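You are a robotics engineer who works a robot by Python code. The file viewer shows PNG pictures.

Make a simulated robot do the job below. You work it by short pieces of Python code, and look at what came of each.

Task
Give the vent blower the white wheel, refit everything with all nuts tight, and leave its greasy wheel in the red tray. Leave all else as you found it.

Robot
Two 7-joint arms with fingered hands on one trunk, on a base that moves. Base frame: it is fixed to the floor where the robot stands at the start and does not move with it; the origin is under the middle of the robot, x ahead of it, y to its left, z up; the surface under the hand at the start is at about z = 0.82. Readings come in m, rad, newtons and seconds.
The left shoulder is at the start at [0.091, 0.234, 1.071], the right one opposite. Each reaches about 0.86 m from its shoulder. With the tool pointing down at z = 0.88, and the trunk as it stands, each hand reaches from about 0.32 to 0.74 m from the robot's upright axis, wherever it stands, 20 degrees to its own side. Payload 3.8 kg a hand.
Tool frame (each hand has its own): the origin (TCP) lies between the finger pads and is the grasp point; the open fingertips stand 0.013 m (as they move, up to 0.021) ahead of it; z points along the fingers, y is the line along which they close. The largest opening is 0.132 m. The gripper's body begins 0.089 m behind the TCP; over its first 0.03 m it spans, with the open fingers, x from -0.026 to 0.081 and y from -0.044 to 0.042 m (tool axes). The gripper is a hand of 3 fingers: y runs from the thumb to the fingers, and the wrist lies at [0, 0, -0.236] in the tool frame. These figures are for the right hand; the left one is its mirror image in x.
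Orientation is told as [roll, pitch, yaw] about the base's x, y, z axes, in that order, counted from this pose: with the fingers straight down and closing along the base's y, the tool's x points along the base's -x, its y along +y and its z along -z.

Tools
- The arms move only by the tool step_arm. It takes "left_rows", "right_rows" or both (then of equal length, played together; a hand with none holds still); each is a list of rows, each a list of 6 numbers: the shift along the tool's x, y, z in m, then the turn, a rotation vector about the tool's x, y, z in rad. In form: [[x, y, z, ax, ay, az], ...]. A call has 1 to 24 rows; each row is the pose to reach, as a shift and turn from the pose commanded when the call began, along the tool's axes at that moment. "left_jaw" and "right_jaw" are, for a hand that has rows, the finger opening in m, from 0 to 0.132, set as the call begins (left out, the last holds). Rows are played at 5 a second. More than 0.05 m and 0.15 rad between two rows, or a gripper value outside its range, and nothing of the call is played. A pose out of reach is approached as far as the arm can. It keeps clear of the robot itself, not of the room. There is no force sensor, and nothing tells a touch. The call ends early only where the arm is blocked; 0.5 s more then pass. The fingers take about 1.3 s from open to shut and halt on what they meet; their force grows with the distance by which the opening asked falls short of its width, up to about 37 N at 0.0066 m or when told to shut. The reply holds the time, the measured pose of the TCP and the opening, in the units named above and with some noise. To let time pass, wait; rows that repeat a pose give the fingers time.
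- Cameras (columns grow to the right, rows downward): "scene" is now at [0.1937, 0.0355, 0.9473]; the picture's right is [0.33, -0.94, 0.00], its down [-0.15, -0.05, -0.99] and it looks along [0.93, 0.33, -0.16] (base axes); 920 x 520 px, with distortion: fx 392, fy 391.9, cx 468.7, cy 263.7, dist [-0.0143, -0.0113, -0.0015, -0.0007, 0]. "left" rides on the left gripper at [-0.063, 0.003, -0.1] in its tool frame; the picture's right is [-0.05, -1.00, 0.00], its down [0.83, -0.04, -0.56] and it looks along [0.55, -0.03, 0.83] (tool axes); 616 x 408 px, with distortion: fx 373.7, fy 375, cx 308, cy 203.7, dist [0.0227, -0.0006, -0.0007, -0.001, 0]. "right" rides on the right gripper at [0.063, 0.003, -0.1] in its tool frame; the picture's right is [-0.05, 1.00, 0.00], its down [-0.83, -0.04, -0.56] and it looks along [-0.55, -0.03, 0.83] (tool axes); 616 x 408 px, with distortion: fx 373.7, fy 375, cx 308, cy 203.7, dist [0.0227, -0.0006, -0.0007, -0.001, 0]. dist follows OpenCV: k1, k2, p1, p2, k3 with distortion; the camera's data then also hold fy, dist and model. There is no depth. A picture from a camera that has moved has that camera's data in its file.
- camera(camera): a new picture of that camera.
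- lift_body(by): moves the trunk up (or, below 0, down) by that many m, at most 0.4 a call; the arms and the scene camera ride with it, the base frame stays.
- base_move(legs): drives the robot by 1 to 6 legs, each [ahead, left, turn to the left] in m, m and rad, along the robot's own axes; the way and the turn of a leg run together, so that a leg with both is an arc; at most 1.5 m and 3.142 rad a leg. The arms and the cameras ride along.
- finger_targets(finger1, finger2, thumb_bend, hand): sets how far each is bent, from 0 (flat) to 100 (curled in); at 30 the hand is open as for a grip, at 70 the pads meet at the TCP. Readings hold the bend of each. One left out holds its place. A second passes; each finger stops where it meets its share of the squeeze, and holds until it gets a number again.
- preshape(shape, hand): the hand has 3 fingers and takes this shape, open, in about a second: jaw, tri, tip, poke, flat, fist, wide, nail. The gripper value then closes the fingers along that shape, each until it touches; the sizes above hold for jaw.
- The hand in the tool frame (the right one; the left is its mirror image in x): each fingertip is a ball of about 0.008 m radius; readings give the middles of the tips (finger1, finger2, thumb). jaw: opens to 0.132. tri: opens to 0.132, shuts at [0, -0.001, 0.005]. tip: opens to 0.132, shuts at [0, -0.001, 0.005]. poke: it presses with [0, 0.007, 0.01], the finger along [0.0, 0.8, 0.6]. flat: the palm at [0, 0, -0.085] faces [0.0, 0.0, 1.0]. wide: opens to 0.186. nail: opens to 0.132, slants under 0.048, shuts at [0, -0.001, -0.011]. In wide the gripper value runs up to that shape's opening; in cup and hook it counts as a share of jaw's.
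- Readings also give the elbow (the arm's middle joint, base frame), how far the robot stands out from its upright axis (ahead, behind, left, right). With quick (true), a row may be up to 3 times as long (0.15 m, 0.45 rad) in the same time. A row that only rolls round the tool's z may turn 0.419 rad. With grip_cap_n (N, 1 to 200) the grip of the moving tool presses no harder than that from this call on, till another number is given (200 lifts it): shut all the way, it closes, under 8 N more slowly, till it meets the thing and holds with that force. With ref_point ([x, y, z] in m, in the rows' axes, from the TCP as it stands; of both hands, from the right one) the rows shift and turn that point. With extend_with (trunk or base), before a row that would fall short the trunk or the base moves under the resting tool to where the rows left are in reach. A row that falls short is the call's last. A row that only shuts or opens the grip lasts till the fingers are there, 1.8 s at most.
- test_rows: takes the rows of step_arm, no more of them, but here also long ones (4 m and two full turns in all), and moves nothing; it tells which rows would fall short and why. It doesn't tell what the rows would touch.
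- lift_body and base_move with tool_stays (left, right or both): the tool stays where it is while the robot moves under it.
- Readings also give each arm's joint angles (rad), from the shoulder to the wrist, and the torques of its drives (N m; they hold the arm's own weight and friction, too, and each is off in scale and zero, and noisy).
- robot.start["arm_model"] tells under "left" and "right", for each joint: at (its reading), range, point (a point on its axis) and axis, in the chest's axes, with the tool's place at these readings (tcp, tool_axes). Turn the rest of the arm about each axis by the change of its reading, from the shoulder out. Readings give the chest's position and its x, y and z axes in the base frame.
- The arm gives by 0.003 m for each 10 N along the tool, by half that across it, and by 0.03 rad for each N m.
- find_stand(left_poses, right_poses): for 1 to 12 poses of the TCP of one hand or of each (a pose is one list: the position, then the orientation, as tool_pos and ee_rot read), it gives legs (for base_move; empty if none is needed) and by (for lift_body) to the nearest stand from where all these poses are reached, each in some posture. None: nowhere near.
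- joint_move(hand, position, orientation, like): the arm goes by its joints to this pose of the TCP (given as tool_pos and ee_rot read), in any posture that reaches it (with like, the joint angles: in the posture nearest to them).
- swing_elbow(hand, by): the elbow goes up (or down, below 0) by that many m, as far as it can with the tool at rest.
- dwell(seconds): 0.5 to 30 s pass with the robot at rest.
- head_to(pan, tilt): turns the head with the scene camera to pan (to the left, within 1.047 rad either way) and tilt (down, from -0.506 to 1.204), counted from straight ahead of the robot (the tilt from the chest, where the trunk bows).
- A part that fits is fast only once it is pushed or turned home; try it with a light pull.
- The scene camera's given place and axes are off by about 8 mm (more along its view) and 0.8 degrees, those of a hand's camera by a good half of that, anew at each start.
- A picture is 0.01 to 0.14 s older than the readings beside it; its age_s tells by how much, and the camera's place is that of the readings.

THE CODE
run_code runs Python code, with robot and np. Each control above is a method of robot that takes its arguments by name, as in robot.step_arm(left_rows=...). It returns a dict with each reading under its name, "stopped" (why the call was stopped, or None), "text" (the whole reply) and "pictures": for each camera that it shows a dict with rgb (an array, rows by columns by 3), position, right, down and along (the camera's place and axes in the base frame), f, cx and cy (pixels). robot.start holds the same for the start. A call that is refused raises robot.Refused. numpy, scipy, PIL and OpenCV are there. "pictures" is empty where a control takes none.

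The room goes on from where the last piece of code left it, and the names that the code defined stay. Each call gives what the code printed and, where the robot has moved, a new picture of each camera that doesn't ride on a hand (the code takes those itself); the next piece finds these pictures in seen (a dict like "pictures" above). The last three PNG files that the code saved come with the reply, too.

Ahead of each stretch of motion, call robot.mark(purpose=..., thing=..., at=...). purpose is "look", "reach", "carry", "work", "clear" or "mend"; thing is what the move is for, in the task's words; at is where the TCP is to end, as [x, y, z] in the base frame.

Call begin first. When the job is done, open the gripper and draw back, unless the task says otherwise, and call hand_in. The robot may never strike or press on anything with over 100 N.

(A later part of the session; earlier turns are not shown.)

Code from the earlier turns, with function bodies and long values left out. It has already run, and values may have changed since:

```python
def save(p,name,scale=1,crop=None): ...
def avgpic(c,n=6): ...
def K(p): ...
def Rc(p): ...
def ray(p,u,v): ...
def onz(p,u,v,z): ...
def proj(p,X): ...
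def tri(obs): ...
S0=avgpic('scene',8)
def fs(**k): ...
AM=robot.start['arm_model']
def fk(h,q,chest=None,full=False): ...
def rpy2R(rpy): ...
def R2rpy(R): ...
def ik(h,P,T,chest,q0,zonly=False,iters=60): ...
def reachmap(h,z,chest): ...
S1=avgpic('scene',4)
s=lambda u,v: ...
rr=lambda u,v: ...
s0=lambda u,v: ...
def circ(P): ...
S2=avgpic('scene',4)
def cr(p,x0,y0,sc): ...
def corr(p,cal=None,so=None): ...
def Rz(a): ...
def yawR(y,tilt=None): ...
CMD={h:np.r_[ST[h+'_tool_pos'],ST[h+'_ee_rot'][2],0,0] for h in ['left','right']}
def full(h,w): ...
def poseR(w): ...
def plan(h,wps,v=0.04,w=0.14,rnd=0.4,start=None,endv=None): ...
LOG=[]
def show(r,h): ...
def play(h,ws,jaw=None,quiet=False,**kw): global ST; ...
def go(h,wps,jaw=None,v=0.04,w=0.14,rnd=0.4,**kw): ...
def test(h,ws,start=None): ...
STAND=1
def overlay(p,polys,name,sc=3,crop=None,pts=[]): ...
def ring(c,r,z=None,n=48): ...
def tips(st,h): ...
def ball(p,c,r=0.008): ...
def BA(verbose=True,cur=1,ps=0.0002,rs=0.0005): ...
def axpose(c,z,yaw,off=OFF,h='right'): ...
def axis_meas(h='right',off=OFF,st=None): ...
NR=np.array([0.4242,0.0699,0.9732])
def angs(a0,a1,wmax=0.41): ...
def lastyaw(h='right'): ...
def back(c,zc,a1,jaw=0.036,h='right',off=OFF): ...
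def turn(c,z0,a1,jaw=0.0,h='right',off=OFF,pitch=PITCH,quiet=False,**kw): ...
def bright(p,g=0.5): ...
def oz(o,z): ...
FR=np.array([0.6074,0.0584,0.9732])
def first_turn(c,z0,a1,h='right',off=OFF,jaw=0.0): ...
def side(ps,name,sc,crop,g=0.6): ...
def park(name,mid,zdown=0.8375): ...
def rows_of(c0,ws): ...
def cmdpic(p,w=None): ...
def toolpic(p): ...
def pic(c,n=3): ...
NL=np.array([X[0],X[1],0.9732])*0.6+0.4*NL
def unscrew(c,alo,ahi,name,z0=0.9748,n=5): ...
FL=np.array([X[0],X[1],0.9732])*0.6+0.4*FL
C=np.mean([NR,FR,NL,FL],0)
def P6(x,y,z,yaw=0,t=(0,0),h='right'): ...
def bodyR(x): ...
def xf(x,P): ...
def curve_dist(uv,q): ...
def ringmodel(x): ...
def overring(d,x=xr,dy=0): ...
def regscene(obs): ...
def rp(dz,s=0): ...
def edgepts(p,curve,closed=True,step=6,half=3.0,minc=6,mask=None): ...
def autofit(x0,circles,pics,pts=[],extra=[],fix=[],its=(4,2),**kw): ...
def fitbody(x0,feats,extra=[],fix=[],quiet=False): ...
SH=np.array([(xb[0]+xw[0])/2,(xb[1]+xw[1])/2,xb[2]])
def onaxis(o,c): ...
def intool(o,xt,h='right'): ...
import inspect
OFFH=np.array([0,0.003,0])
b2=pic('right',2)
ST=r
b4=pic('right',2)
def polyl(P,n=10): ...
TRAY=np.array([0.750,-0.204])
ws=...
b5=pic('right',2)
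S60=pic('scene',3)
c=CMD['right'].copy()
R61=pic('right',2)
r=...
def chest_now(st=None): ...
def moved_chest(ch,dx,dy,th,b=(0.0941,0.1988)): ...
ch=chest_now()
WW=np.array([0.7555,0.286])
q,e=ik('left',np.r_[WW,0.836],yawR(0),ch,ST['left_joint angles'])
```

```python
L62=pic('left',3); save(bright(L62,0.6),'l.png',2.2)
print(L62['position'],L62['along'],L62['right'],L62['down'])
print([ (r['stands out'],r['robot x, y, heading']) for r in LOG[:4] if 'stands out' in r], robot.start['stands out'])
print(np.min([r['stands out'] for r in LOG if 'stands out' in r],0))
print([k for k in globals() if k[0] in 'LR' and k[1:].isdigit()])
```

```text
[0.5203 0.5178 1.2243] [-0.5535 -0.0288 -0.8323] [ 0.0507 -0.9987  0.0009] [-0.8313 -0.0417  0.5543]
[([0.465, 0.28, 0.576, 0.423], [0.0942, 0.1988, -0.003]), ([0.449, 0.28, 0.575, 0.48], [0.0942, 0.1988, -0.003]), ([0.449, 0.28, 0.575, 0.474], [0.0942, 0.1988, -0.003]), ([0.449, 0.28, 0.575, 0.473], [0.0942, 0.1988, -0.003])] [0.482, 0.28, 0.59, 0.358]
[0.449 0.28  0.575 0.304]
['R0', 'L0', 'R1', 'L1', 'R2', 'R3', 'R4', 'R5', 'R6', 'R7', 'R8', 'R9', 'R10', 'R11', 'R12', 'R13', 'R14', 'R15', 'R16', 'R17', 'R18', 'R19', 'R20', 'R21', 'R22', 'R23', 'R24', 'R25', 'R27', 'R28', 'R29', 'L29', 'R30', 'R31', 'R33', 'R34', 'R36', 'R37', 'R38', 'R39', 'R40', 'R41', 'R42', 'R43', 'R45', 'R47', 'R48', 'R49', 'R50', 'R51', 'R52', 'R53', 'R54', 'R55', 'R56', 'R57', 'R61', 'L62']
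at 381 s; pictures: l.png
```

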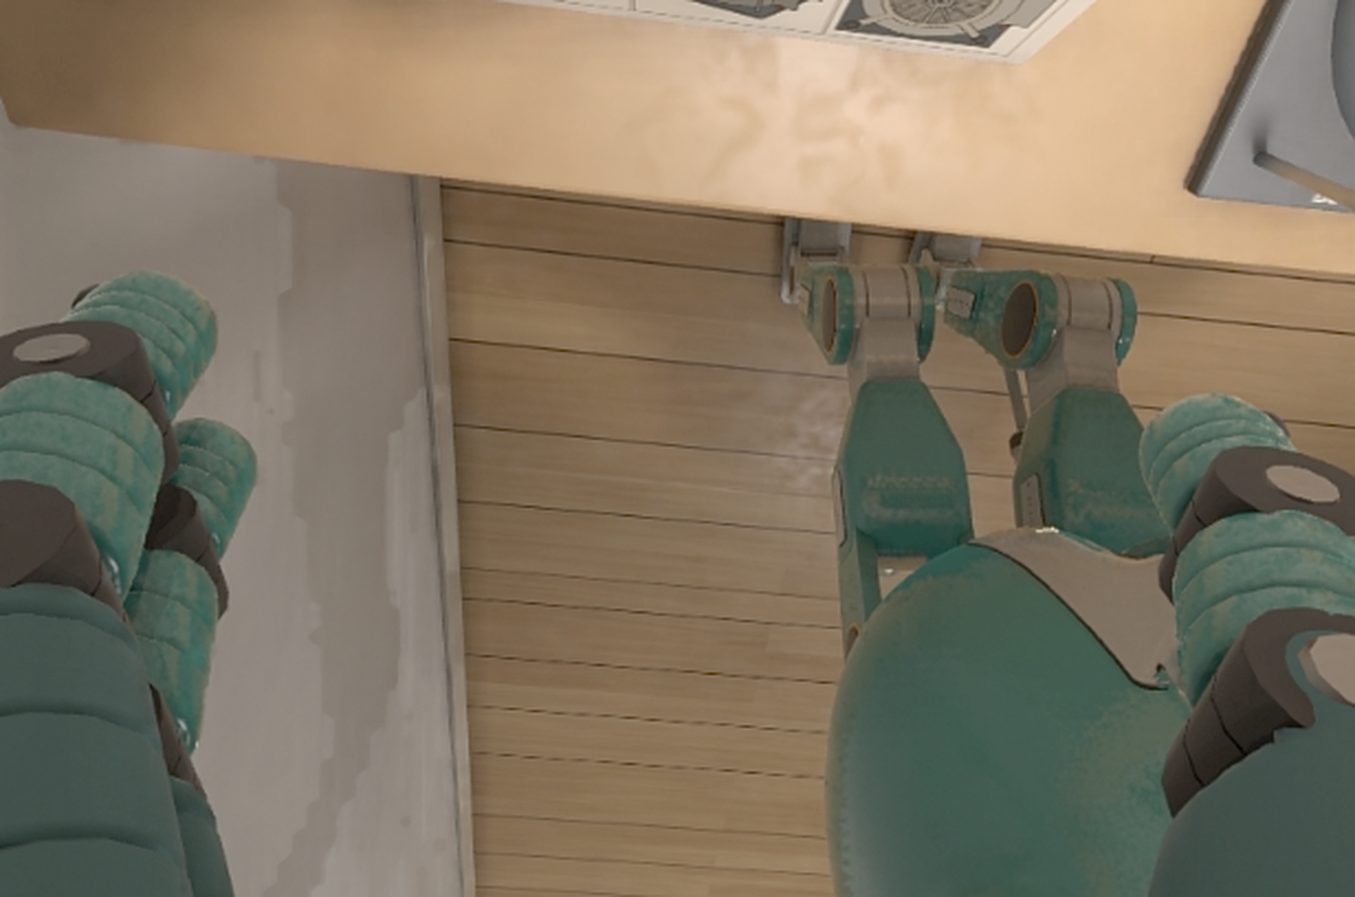

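```python
o=cr(L62,0,0,2.2)
print('floor line',oz(o(441,180),0),oz(o(460,520),0),oz(o(475,895),0),'wall top of skirting',oz(o(413,180),0.09),'table corner',oz(o(15,125),0.82))
chtop=chest_now(b2['st'])
print(chtop)
def elbow_opts(ch_,P,yaw):
    out=[]
    for q2 in (-0.6,-0.9,-1.2,-1.5,-1.8):
        q0=np.array(ST['right_joint angles']); q0[2]=q2; q0[4]=1.2+(-0.75-q2)*0.8
        q,e=ik('right',P,yawR(yaw),ch_,q0); pts=fk('right',q,ch_,True)[2]
        out.append((q.round(2),round(e,4),pts[3].round(3)))
    return out
for nm,c_,ths in (('low',ch,(0.3,0.36)),('top',chtop,(0.5,0.55,0.6,0.7))):
    for th in ths:
        c2=moved_chest(c_,0,0,th); print(nm,th)
        for x in elbow_opts(c2,np.r_[WW,0.836],0.4)[::2]: print('   ',*x)
print([(r['right_tool_pos'],r['right_elbow']) for r in LOG[-12:]])
```

```text
floor line [0.1589 0.8458 0.    ] [-0.476   0.8797  0.    ] [-1.7972  0.9605  0.    ] wall top of skirting [0.1833 0.8594 0.09  ] table corner [0.4144 0.818  0.82  ]
(array([0.08  , 0.1977, 1.1812]), [[0.9916, -0.0033, -0.1294], [0.0033, 1.0, 0.0], [0.1294, -0.0004, 0.9916]])
low 0.3
    [ 1.66  0.44 -0.74  0.78  1.03 -1.71 -1.11] 0.0 [0.542 0.078 1.045]
    [ 1.79  0.54 -1.19  0.79  1.45 -1.54 -1.05] 0.0001 [0.551 0.068 1.085]
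    [ 1.96  0.56 -1.67  0.79  1.88 -1.35 -1.07] 0.0 [0.551 0.075 1.129]
low 0.36
    [ 1.59  0.55 -0.71  0.92  1.04 -1.75 -1.05] 0.0001 [0.556 0.067 1.034]
    [ 1.75  0.66 -1.18  0.93  1.46 -1.54 -0.98] 0.0 [0.567 0.054 1.084]
    [ 1.96  0.69 -1.69  0.93  1.87 -1.32 -1.  ] 0.0001 [0.567 0.063 1.137]
top 0.5
    [ 1.29  0.49 -0.75  0.64  1.04 -1.54 -1.18] 0.0 [0.528 0.093 1.096]
    [ 1.41  0.57 -1.24  0.64  1.49 -1.39 -1.13] 0.0001 [0.538 0.088 1.129]
    [ 1.55  0.58 -1.75  0.64  1.95 -1.23 -1.16] 0.0001 [0.54  0.099 1.162]
top 0.55
    [ 1.22  0.58 -0.73  0.78  1.05 -1.57 -1.12] 0.0001 [0.54  0.079 1.086]
    [ 1.37  0.69 -1.24  0.79  1.49 -1.39 -1.06] 0.0 [0.553 0.073 1.13 ]
    [ 1.55  0.7  -1.76  0.79  1.94 -1.19 -1.09] 0.0 [0.556 0.087 1.173]
top 0.6
    [ 1.15  0.67 -0.7   0.89  1.06 -1.6  -1.07] 0.0 [0.551 0.068 1.079]
    [ 1.33  0.79 -1.23  0.9   1.5  -1.38 -1.  ] 0.0 [0.566 0.062 1.131]
    [ 1.55  0.8  -1.78  0.9   1.93 -1.16 -1.03] 0.0 [0.569 0.079 1.182]
top 0.7
    [ 1.02  0.82 -0.64  1.08  1.1  -1.62 -0.98] 0.0 [0.569 0.052 1.071]
    [ 1.25  0.97 -1.21  1.09  1.51 -1.36 -0.91] 0.0 [0.588 0.047 1.137]
    [ 1.53  0.99 -1.8   1.09  1.91 -1.11 -0.95] 0.0 [0.591 0.07  1.197]
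[([0.5204, 0.1535, 0.9404], [0.4289, -0.1197, 1.2591]), ([0.5727, -0.2837, 0.8654], [0.2979, -0.3104, 1.217]), ([0.5754, -0.288, 0.8415], [0.3091, -0.3033, 1.2059]), ([0.5743, -0.2884, 0.8663], [0.2965, -0.3077, 1.2197]), ([0.5205, 0.1534, 0.9456], [0.4268, -0.1173, 1.2658]), ([0.5217, 0.1527, 0.9123], [0.4329, -0.115, 1.2453]), ([0.5215, 0.1527, 0.9127], [0.4329, -0.115, 1.2453]), ([0.5219, 0.1523, 0.9598], [0.4278, -0.1223, 1.2762]), ([0.7112, -0.1876, 0.9847], [0.4158, -0.1757, 1.2242]), ([0.7123, -0.1885, 0.9172], [0.4236, -0.236, 1.0879]), ([0.7506, -0.2081, 0.8413], [0.453, -0.1917, 1.0713]), ([0.7433, -0.2017, 0.9099], [0.4511, -0.2025, 1.0967])]
at 381 s; pictures: none, as the robot has not moved
```

```python
robot.mark(purpose='reach',thing='white wheel',at=[WW[0],WW[1],0.836])
ws=plan('right',[axpose((0.62,-0.15),0.945,-0.15,OFFH),axpose((0.463,-0.062),0.945,-0.25,OFFH)],v=0.045)
r=test('right',ws)
assert 'every row' in r['text']
play('right',ws)
r=robot.lift_body(by=0.07); ST=r; LOG.append(r)
for h in ('left','right'): CMD[h][2]+=0.07; show(r,h)
print(r['trunk travel left (down, up)'],r['chest position'],r['stands out'],r['left_elbow'],r['right_elbow'])
S63=pic('scene',3)
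```

```text
every row is in reach
right fingertips at the last pose, as now bent (base frame): [[0.457, -0.04, 0.94], [0.48, -0.046, 0.94], [0.457, -0.088, 0.941]]
t 383.5 right [ 0.4607 -0.0631  0.9443] [0.004, -0.006, -0.248] err mm [-1.5  1.8 -1.1] rot [ 0.002 -0.007  0.002] gap 0.03 q [1.307, 1.489, -0.613, 2.321, 1.756, -1.723, -0.143] tq [9.52, 6.39, 6.68, -1.57, 0.19, 0.29, -0.16]  
t 384.9 left [0.4587 0.5132 1.1917] [-0.003, 0.004, -0.002] err mm [ 0.8 -0.3 -0.9] rot [-0.003  0.004 -0.001] gap 0.132 q [1.63, 1.496, -0.817, 1.873, -1.124, 2.011, -0.667] tq [11.09, 3.19, 7.81, -2.87, 0.02, -0.04, 0.05]  
t 384.9 right [ 0.4614 -0.0656  1.0135] [-0.002, -0.002, -0.25] err mm [-0.8 -0.7 -1.9] rot [-0.002 -0.001 -0.   ] gap 0.03 q [1.115, 1.283, -0.665, 2.143, 1.658, -1.81, -0.23] tq [11.93, 5.92, 6.93, -0.58, 0.12, 0.15, -0.08]  
[-0.479, 0.002] [0.082, 0.1986, 1.1808] [0.451, 0.28, 0.576, 0.576] [0.2774, 0.7068, 1.2909] [0.302, -0.3085, 1.1747]
at 385 s; pictures: scene
```

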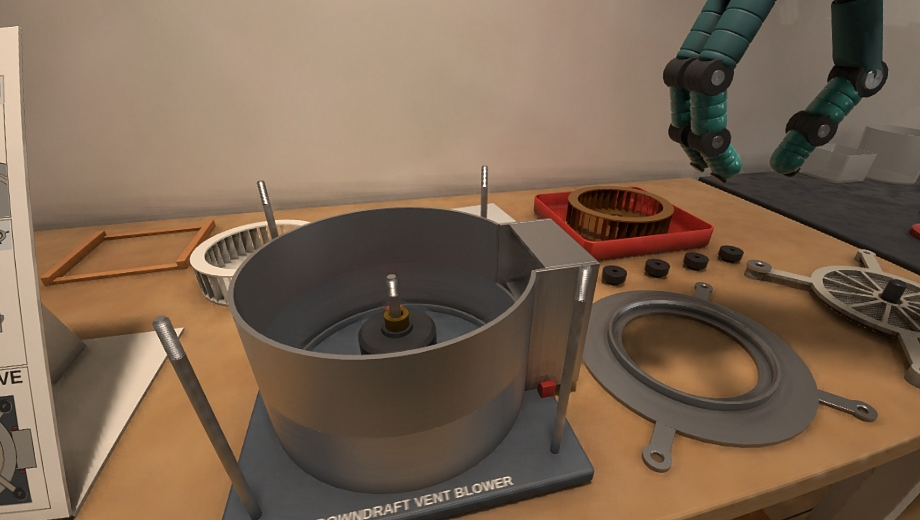

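```python
R63=pic('right',3)
def do_base(legs,**kw):
    global ST,STAND
    b0=np.array(ST['robot x, y, heading']); r=robot.base_move(legs=legs,**kw); ST=r; LOG.append(r); b1=np.array(r['robot x, y, heading']); STAND+=1
    print(b0,b1,r['stopped'],[l for l in r['text'].split('\n') if l.split(':')[0] not in r])
    Z=Rz(b1[2]-b0[2])
    for h in ('left','right'):
        w=CMD[h]; w[:3]=Z@(w[:3]-np.r_[b0[:2],0])+np.r_[b1[:2],0]; w[3]+=b1[2]-b0[2]; w[4:6]=(Z@np.r_[w[4:6],0])[:2]; show(r,h)
    print(r['stands out'],r['left_elbow'],r['right_elbow'])
do_base([[0,0,0.55]])
R64=pic('right',4); S64=pic('scene',4)
marks=[NR,FR,NL,FL]; marks=[np.r_[m[:2],0.9732] for m in marks]+[np.r_[SH[:2],0.927]]
overlay(cmdpic(bright(R64,0.8)),[ring(C,0.095,0.9405),ring(C,0.098,0.9405),ring(WW,0.0747,0.858)],'r.png',2.5,None,marks)
overlay(bright(S64,0.8),[ring(C,0.095,0.9405),ring(C,0.098,0.9405),ring(WW,0.0747,0.858)],'s.png',3,(400,130,920,520),marks)
```

```text
[ 0.0942  0.1988 -0.003 ] [0.0944 0.1946 0.545 ] None []
t 386.7 left [0.24   0.6567 1.1927] [-0.002, 0.0, 0.547] err mm [-0.9  4.   0.1] rot [-0.002 -0.001 -0.   ] gap 0.132 q [1.632, 1.497, -0.815, 1.874, -1.124, 2.011, -0.665] tq [11.34, 3.14, 7.37, -2.96, -0.05, 0.08, 0.01]  
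t 386.7 right [0.5468 0.1646 1.0157] [-0.002, -0.004, 0.298] err mm [0.9 3.4 0.3] rot [-0.001 -0.004 -0.   ] gap 0.03 q [1.119, 1.281, -0.665, 2.142, 1.658, -1.812, -0.229] tq [12.48, 5.97, 6.98, -0.25, 0.05, 0.28, -0.1]  
[0.449, 0.28, 0.576, 0.575] [-0.0194, 0.7239, 1.2906] [0.5376, -0.1242, 1.1782]
at 387 s; pictures: scene, r.png, s.png
```

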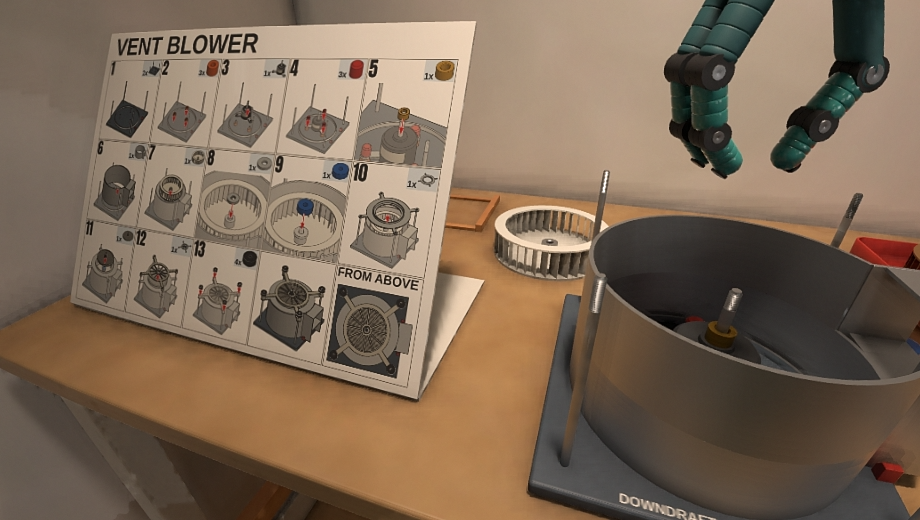

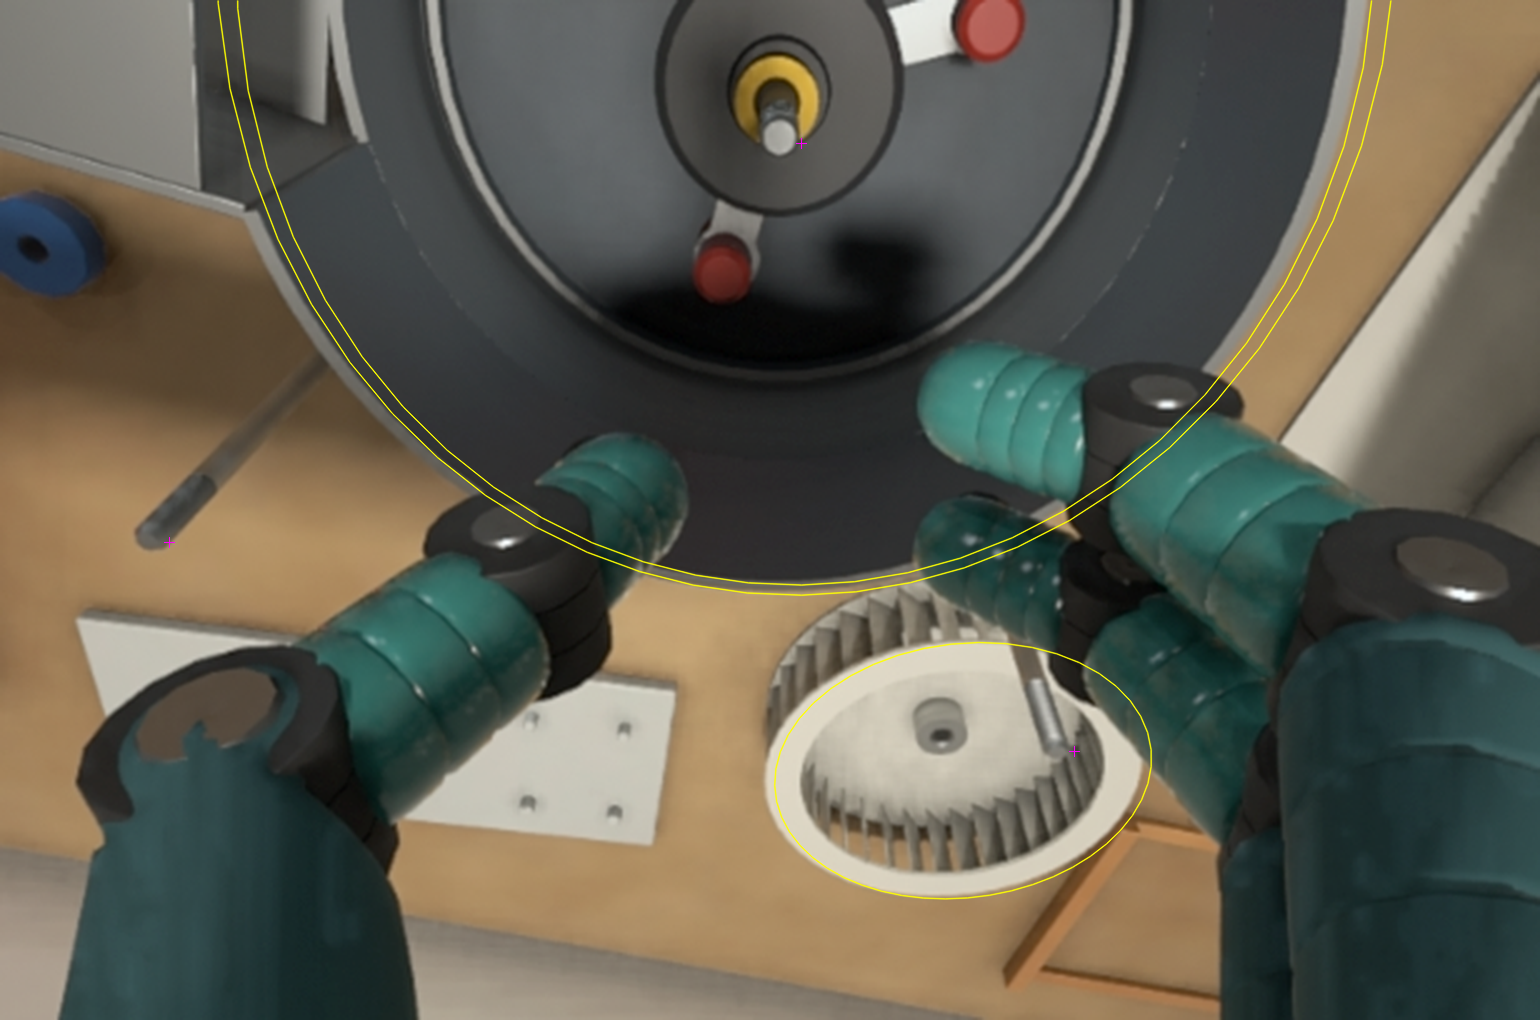

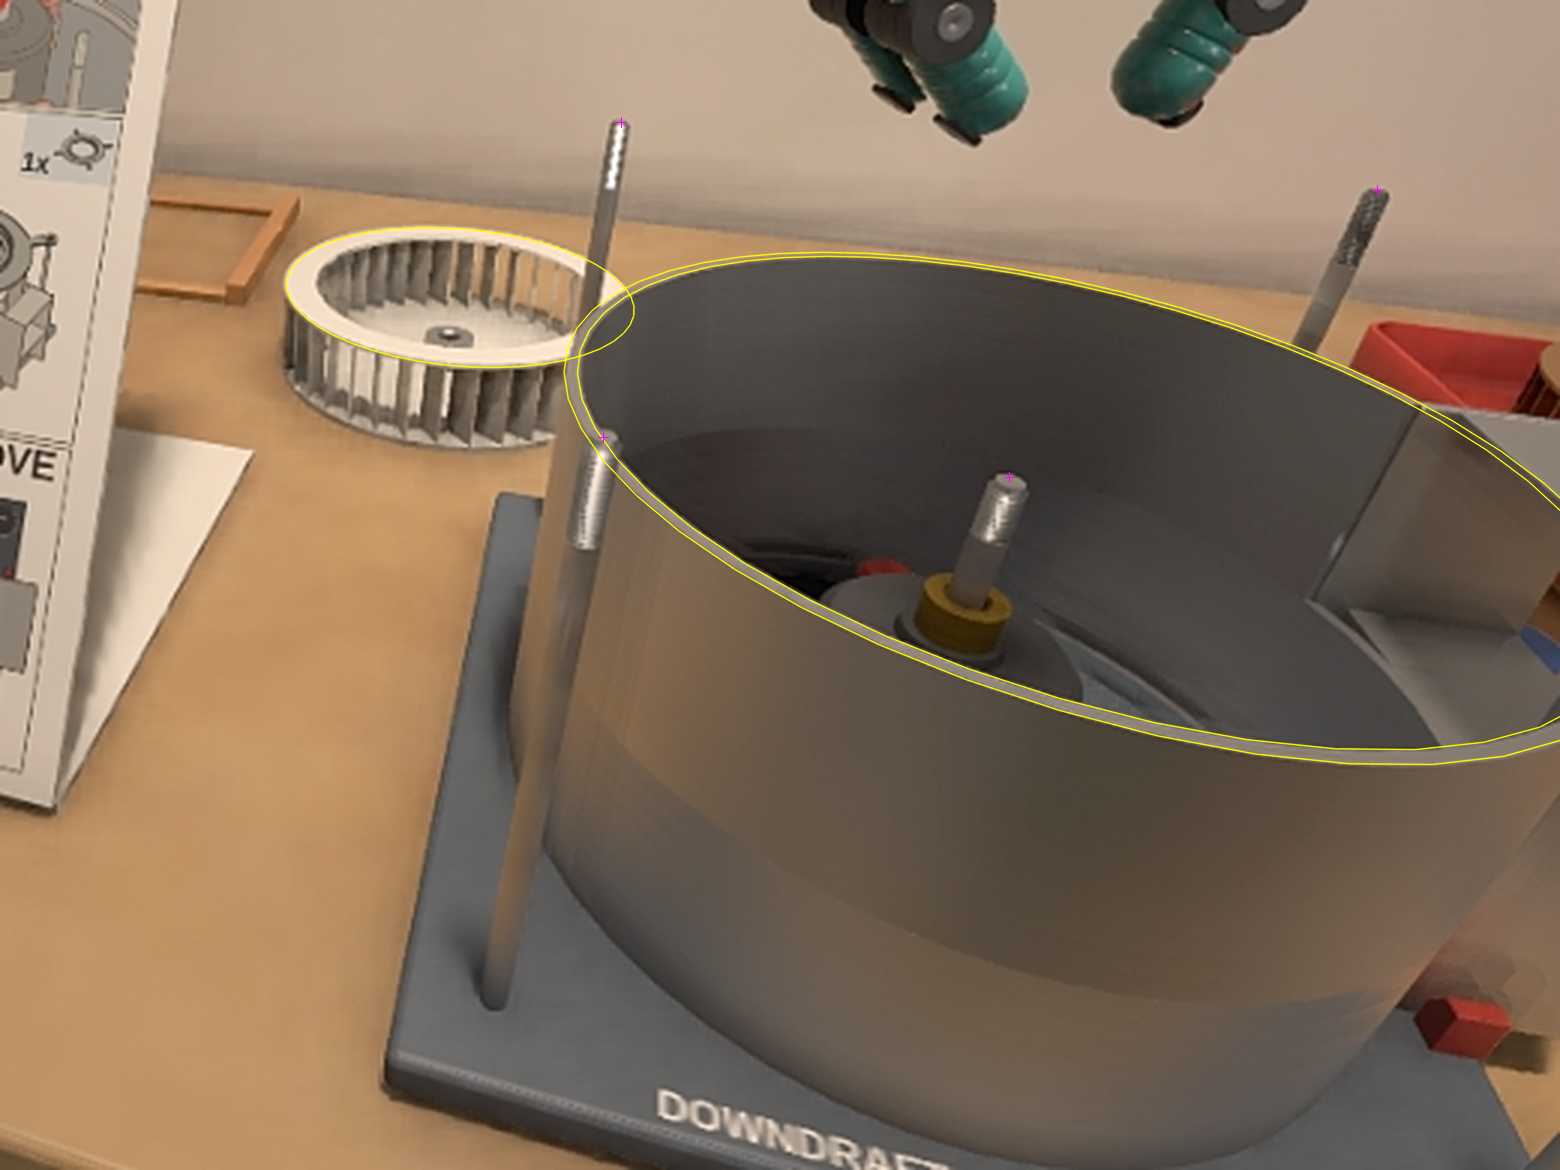

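```python
q=cmdpic(R64)
o=cr(q,0,0,2.5)
for nm,uv,X in (('shaft',(780,135),np.r_[SH[:2],0.927]),('FR',(151,537),np.r_[FR[:2],0.9732]),('FL',(1056,749),np.r_[FL[:2],0.9732])):
    print(nm,((oz(o(*uv),X[2])-X)*1e3).round(1))
o2=cr(R64,0,0,2.5)
for nm,uv,X in (('shaft',(780,135),np.r_[SH[:2],0.927]),('FR',(151,537),np.r_[FR[:2],0.9732]),('FL',(1056,749),np.r_[FL[:2],0.9732])):
    print('reading-based',nm,((oz(o2(*uv),X[2])-X)*1e3).round(1))
xw=autofit(np.r_[WW,0.858,0,0,0],[(0.0747,0),(0.0603,0)],[S64,R64],fix=[3,4,5]); print(xw)
save(bright(R64,0.9),'r.png',8,(290,230,470,370))
save(bright(S64,0.9),'s.png',8,(480,190,620,290))
```

```text
shaft [-0.3 -4.2  0. ]
FR [-0.4 -3.   0. ]
FL [ 0.3 -4.   0. ]
reading-based shaft [0.2 0.4 0. ]
reading-based FR [0.4 1.4 0. ]
reading-based FL [0.9 1.  0. ]
pose [ 0.7571  0.2873  0.8579 -0.      0.     -0.    ] {} med 0.28 max 5.2
pose [ 0.7572  0.2873  0.8579 -0.      0.     -0.    ] {} med 0.20 max 2.3
170 pts
[ 0.7572  0.2873  0.8579 -0.      0.     -0.    ]
at 387 s; pictures: r.png, s.png
```

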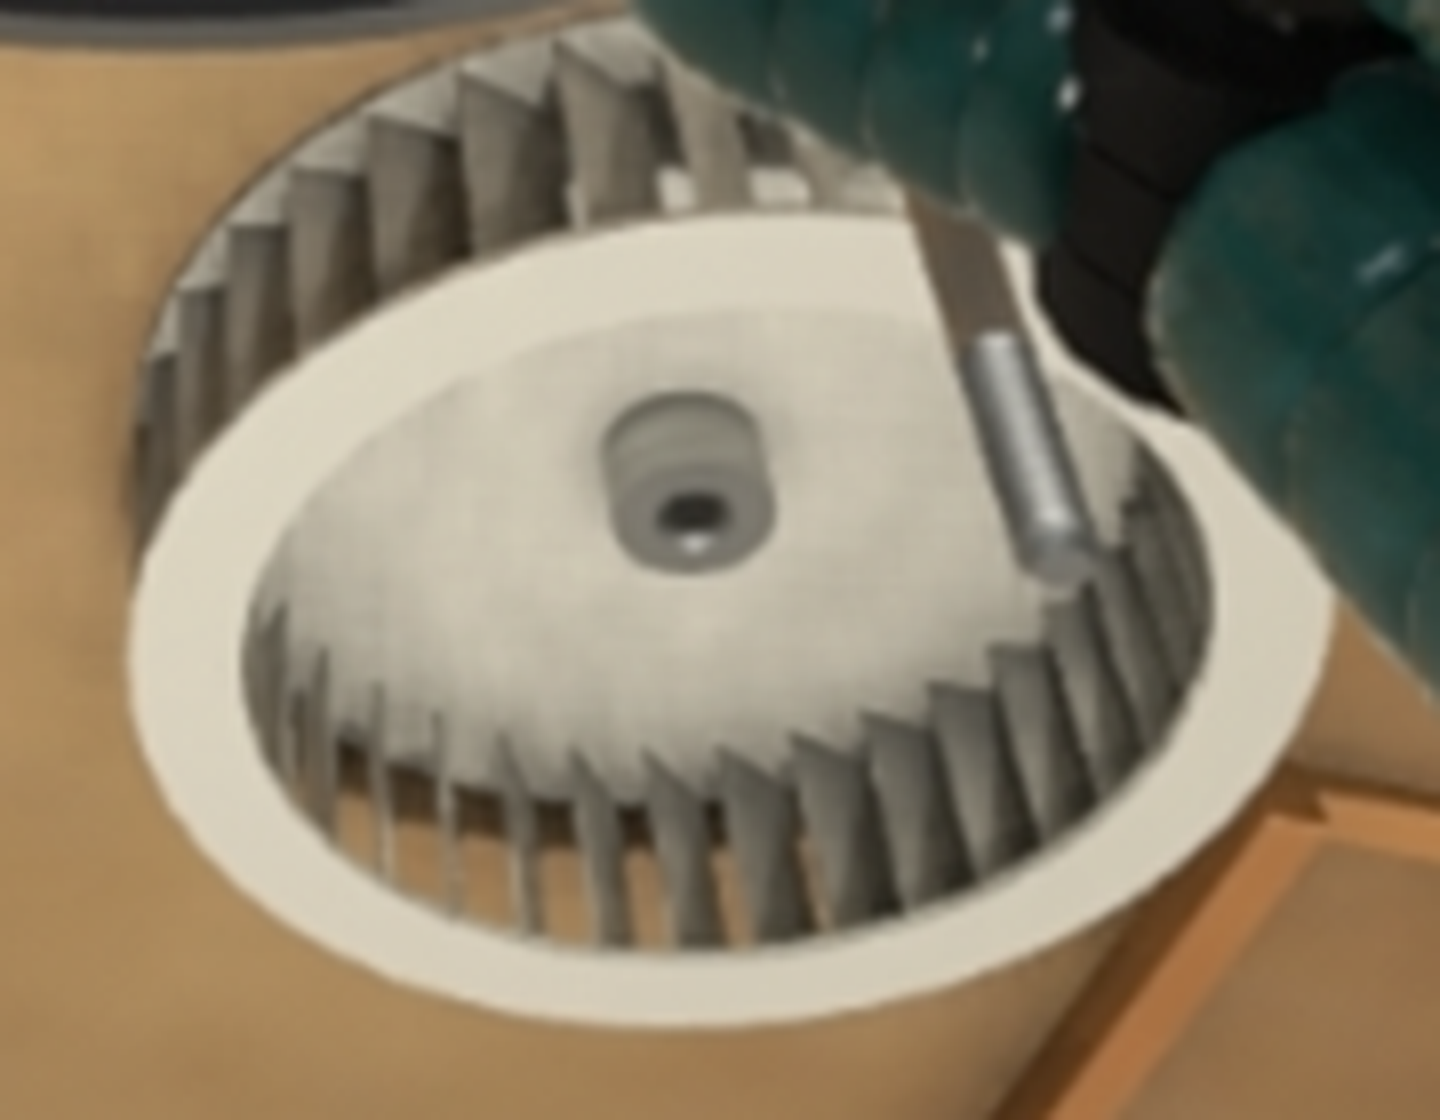

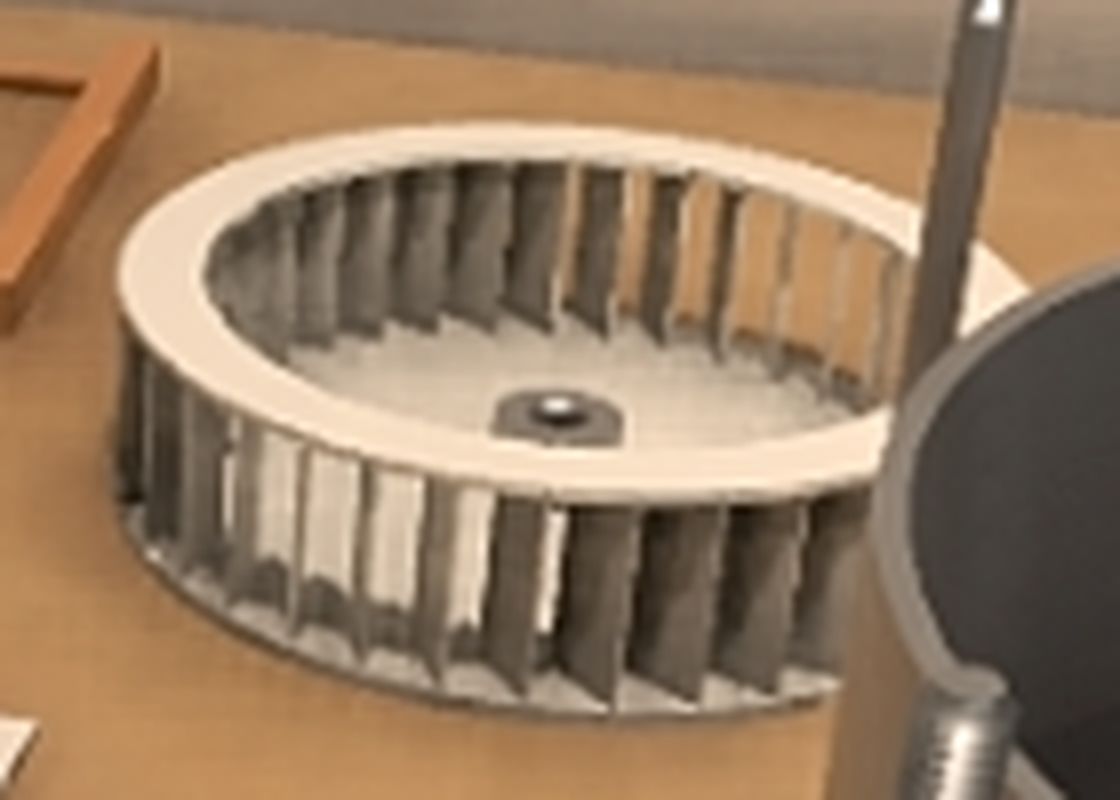

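```python
for h in CMD: CMD[h][:2]+=[0.0002,0.004]
R64['cmd']=CMD['right'].copy()
WW=xw[:2].copy(); ZWW=0.8366; YW=0.35
robot.mark(purpose='reach',thing='white wheel',at=[WW[0],WW[1],ZWW])
ws=plan('right',[axpose((0.745,0.28),1.005,YW,OFFH),axpose(WW,0.885,YW,OFFH)],v=0.04)
r=test('right',ws+[axpose(WW,ZWW-0.003,YW,OFFH)])
assert 'every row' in r['text']
play('right',ws,jaw=0.031); print(ST['right_elbow'])
R65=pic('right',3)
xw=autofit(np.r_[WW,0.8579,0,0,0],[(0.0747,0),(0.0603,0)],[cmdpic(R65)],fix=[3,4,5]); print(xw)
overlay(cmdpic(R65),[ring(xw,0.0107,xw[2]-0.0238),ring(xw,0.0107,xw[2]-0.0365),ring(xw,0.0603),ring(xw,0.0747)],'r.png',2.5)
```

```text
every row is in reach
right fingertips at the last pose, as now bent (base frame): [[0.74, 0.302, 0.829], [0.763, 0.311, 0.829], [0.767, 0.262, 0.83]]
t 389.1 right [0.759  0.2865 0.8839] [-0.003, -0.003, 0.348] err mm [ 0.8  2.  -1.5] rot [-0.002 -0.004 -0.002] gap 0.03 q [1.36, 0.705, -1.007, 0.845, 1.328, -1.55, -0.997] tq [18.02, 5.75, 5.78, 1.11, 0.03, 0.3, -0.04]  
[0.5571, 0.0661, 1.1342]
pose [ 0.7568  0.2874  0.8581 -0.      0.      0.    ] {} med 0.50 max 4.8
pose [ 0.7568  0.2874  0.8581 -0.      0.     -0.    ] {} med 0.43 max 2.4
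151 pts
[ 0.7568  0.2874  0.8581 -0.      0.     -0.    ]
at 389 s; pictures: scene, r.png
```

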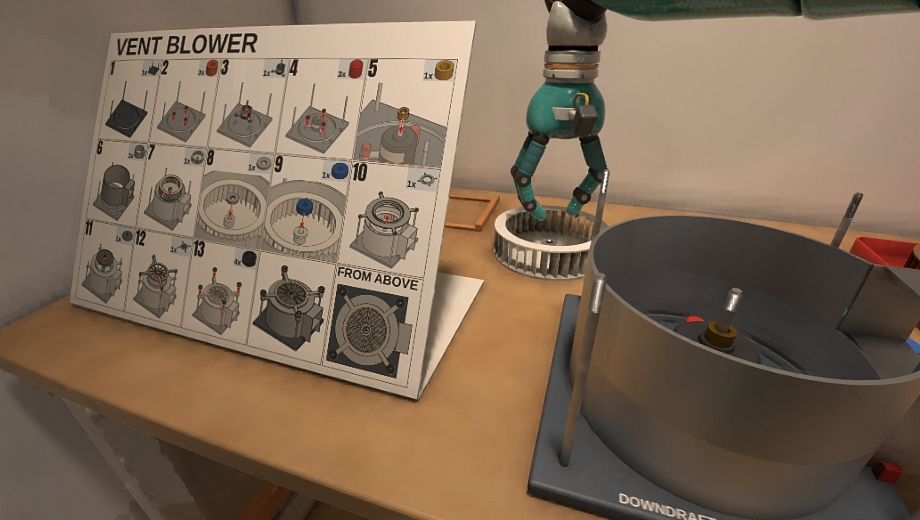

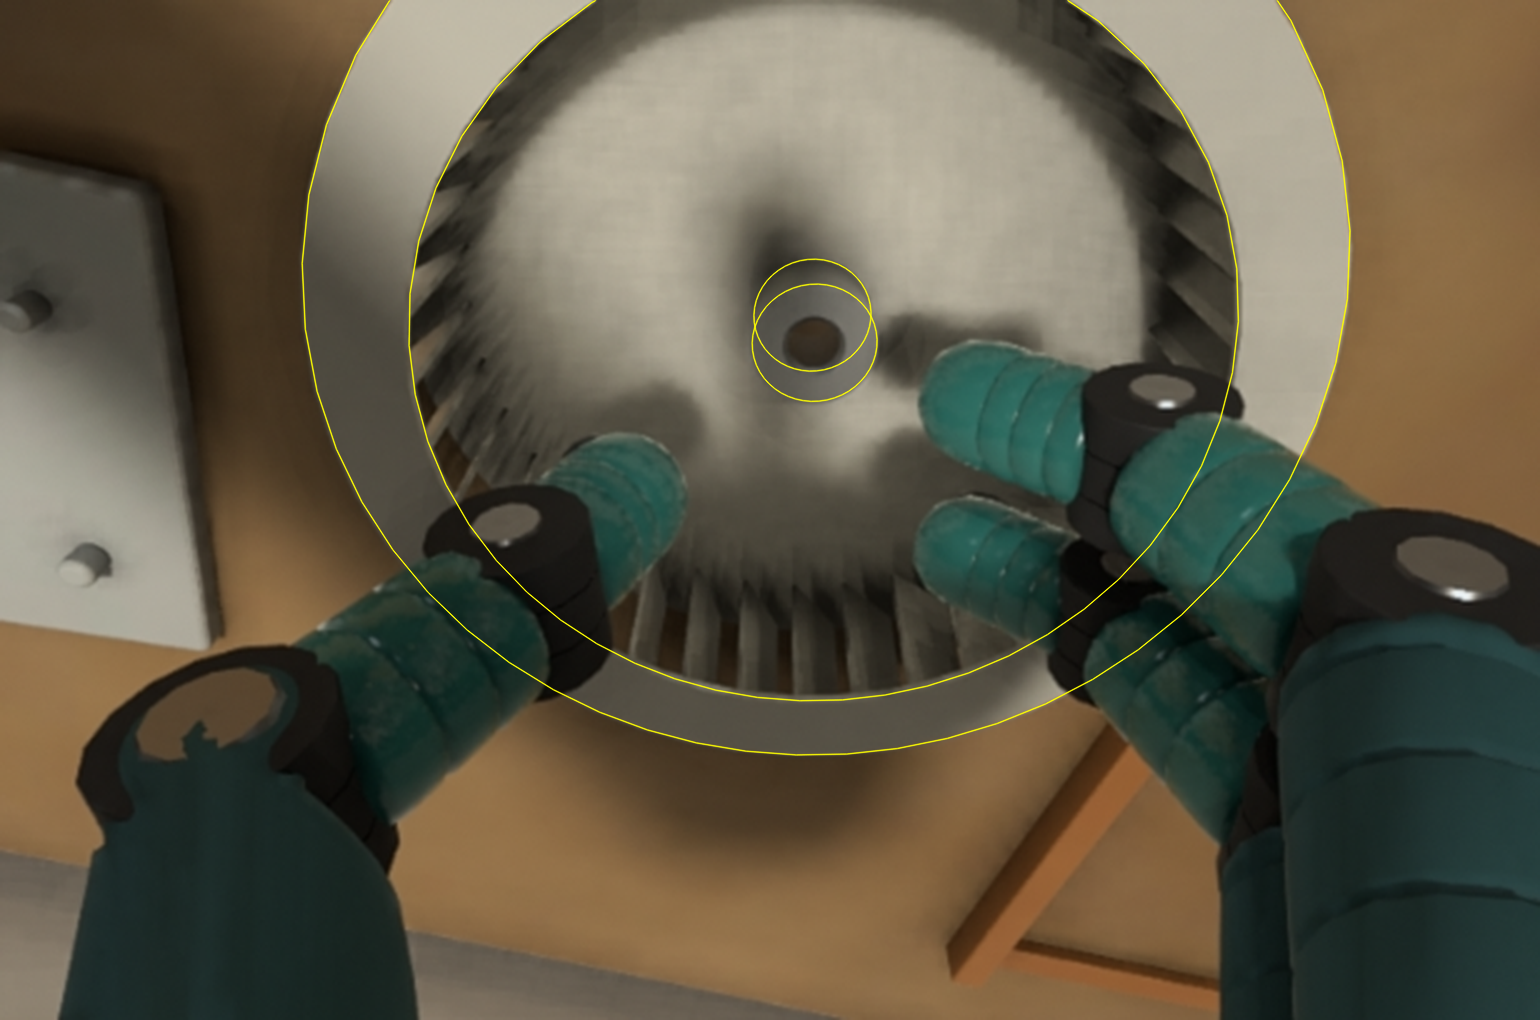

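```python
WW=xw[:2].copy()
go('right',[axpose(WW,0.8369,YW,OFFH)],v=0.014)
a=pic('right',2)
play('right',[CMD['right'].copy()],jaw=0.0,grip_cap_n=28); print(ST['right_fingertips'])
b=pic('right',2)
robot.mark(purpose='carry',thing='white wheel',at=[SH[0],SH[1],0.9135])
c=CMD['right'].copy()
play('right',[c+[0,0,d,0,0,0] for d in (0.003,0.01,0.02,0.03,0.036)]); print(ST['right_fingertips'])
b2w=pic('right',3)
side([a,b,b2w],'r.png',3.2,(250,110,410,270),0.8)
save(b2w,'w.png',2)
```

```text
t 390.4 right [0.7588 0.2847 0.8375] [-0.002, -0.003, 0.348] err mm [1.1 0.2 0.2] rot [-0.001 -0.004 -0.002] gap 0.03 q [1.307, 0.648, -1.014, 0.763, 1.297, -1.468, -1.035] tq [17.78, 4.55, 4.76, 0.64, -0.02, 0.43, -0.1]  
t 391.1 right [0.7585 0.285  0.8377] [-0.003, -0.003, 0.348] err mm [0.8 0.5 0.4] rot [-0.002 -0.004 -0.002] gap 0.0166 q [1.307, 0.648, -1.014, 0.764, 1.297, -1.468, -1.035] tq [17.87, 4.94, 4.73, 0.92, -0.06, 0.18, -0.04]  
[[0.0118, 0.018, 0.006], [-0.0118, 0.0168, 0.0053], [0.0001, -0.0176, 0.0041]]
t 392.5 right [0.7583 0.2853 0.8737] [-0.003, -0.005, 0.348] err mm [0.6 0.8 0.4] rot [-0.001 -0.006 -0.002] gap 0.0142 q [1.337, 0.693, -0.991, 0.838, 1.306, -1.536, -1.0] tq [19.64, 5.43, 5.72, 1.21, 0.12, 0.21, -0.17]  
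[[0.012, 0.0153, 0.0052], [-0.0125, 0.0137, 0.0036], [0.0, -0.0116, 0.0032]]
at 393 s; pictures: scene, r.png, w.png
```

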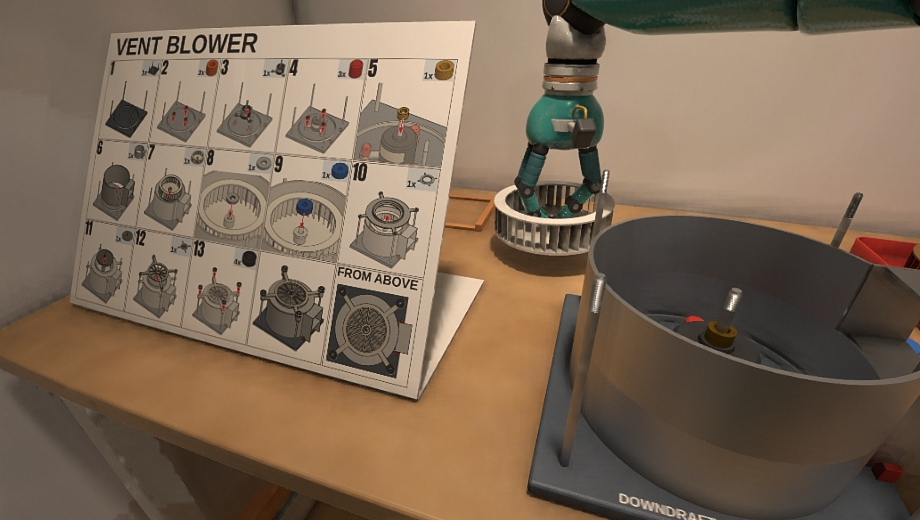

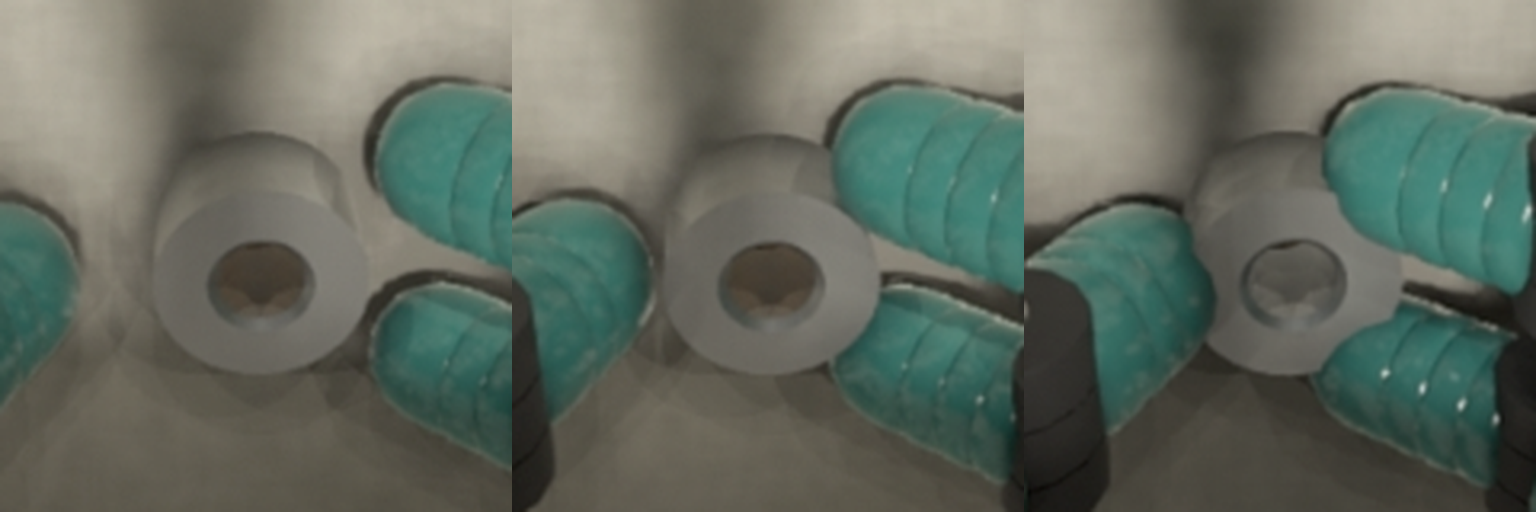

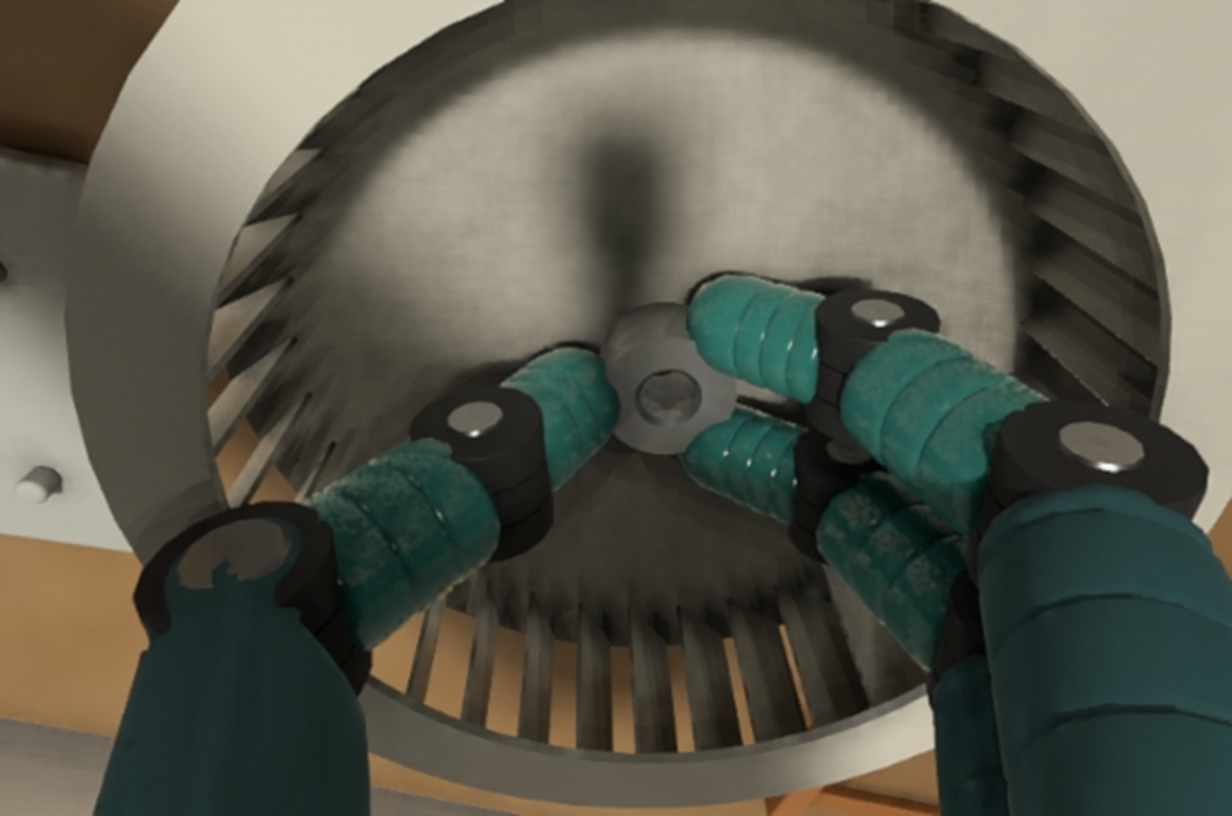

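```python
ws=plan('right',[axpose(WW,1.02,YW,OFFH),axpose((0.54,0.167),1.02,YW,OFFH),axpose(SH,0.99,YW,OFFH),axpose(SH,0.956,YW,OFFH)],v=0.021,rnd=0.35)
P=np.array(ws); 
# clearance of wheel (r .075, bottom 0.018 under TCP) to the studs on the way
for w in ws:
    d=min(np.linalg.norm(w[:2]-np.array(s[:2])) for s in (NR,FR,NL,FL)); 
    if d<0.095: print('near stud %.3f  z clearance %.3f'%(d,w[2]-0.018-0.9732))
r=test('right',ws)
assert 'every row' in r['text']
play('right',ws); print(ST['right_fingertips'],ST['right_elbow'])
R66=pic('right',4); S66=pic('scene',4)
side([b2w,R66],'r.png',1.4,(0,0,616,408),0.9); save(S66,'s.png',3.5,(540,130,920,420))
```

```text
near stud 0.081  z clearance 0.029
near stud 0.063  z clearance 0.029
near stud 0.046  z clearance 0.029
near stud 0.034  z clearance 0.029
near stud 0.031  z clearance 0.029
near stud 0.041  z clearance 0.029
near stud 0.057  z clearance 0.029
near stud 0.075  z clearance 0.029
near stud 0.094  z clearance 0.029
every row is in reach
right fingertips at the last pose, as now bent (base frame): [[0.506, 0.164, 0.95], [0.529, 0.171, 0.951], [0.527, 0.142, 0.952]]
t 397.7 right [0.5214 0.1526 0.955 ] [-0.001, -0.007, 0.348] err mm [-0.5 -0.9 -1.4] rot [ 0.001 -0.007 -0.002] gap 0.0137 q [1.108, 1.37, -0.888, 2.267, 1.574, -1.588, -0.229] tq [11.4, 5.62, 6.88, -0.76, 0.22, 0.28, -0.11]  
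[[0.012, 0.0153, 0.0052], [-0.0119, 0.013, 0.0032], [-0.0006, -0.0135, 0.0035]] [0.5262, -0.144, 1.1849]
at 398 s; pictures: scene, r.png, s.png
```

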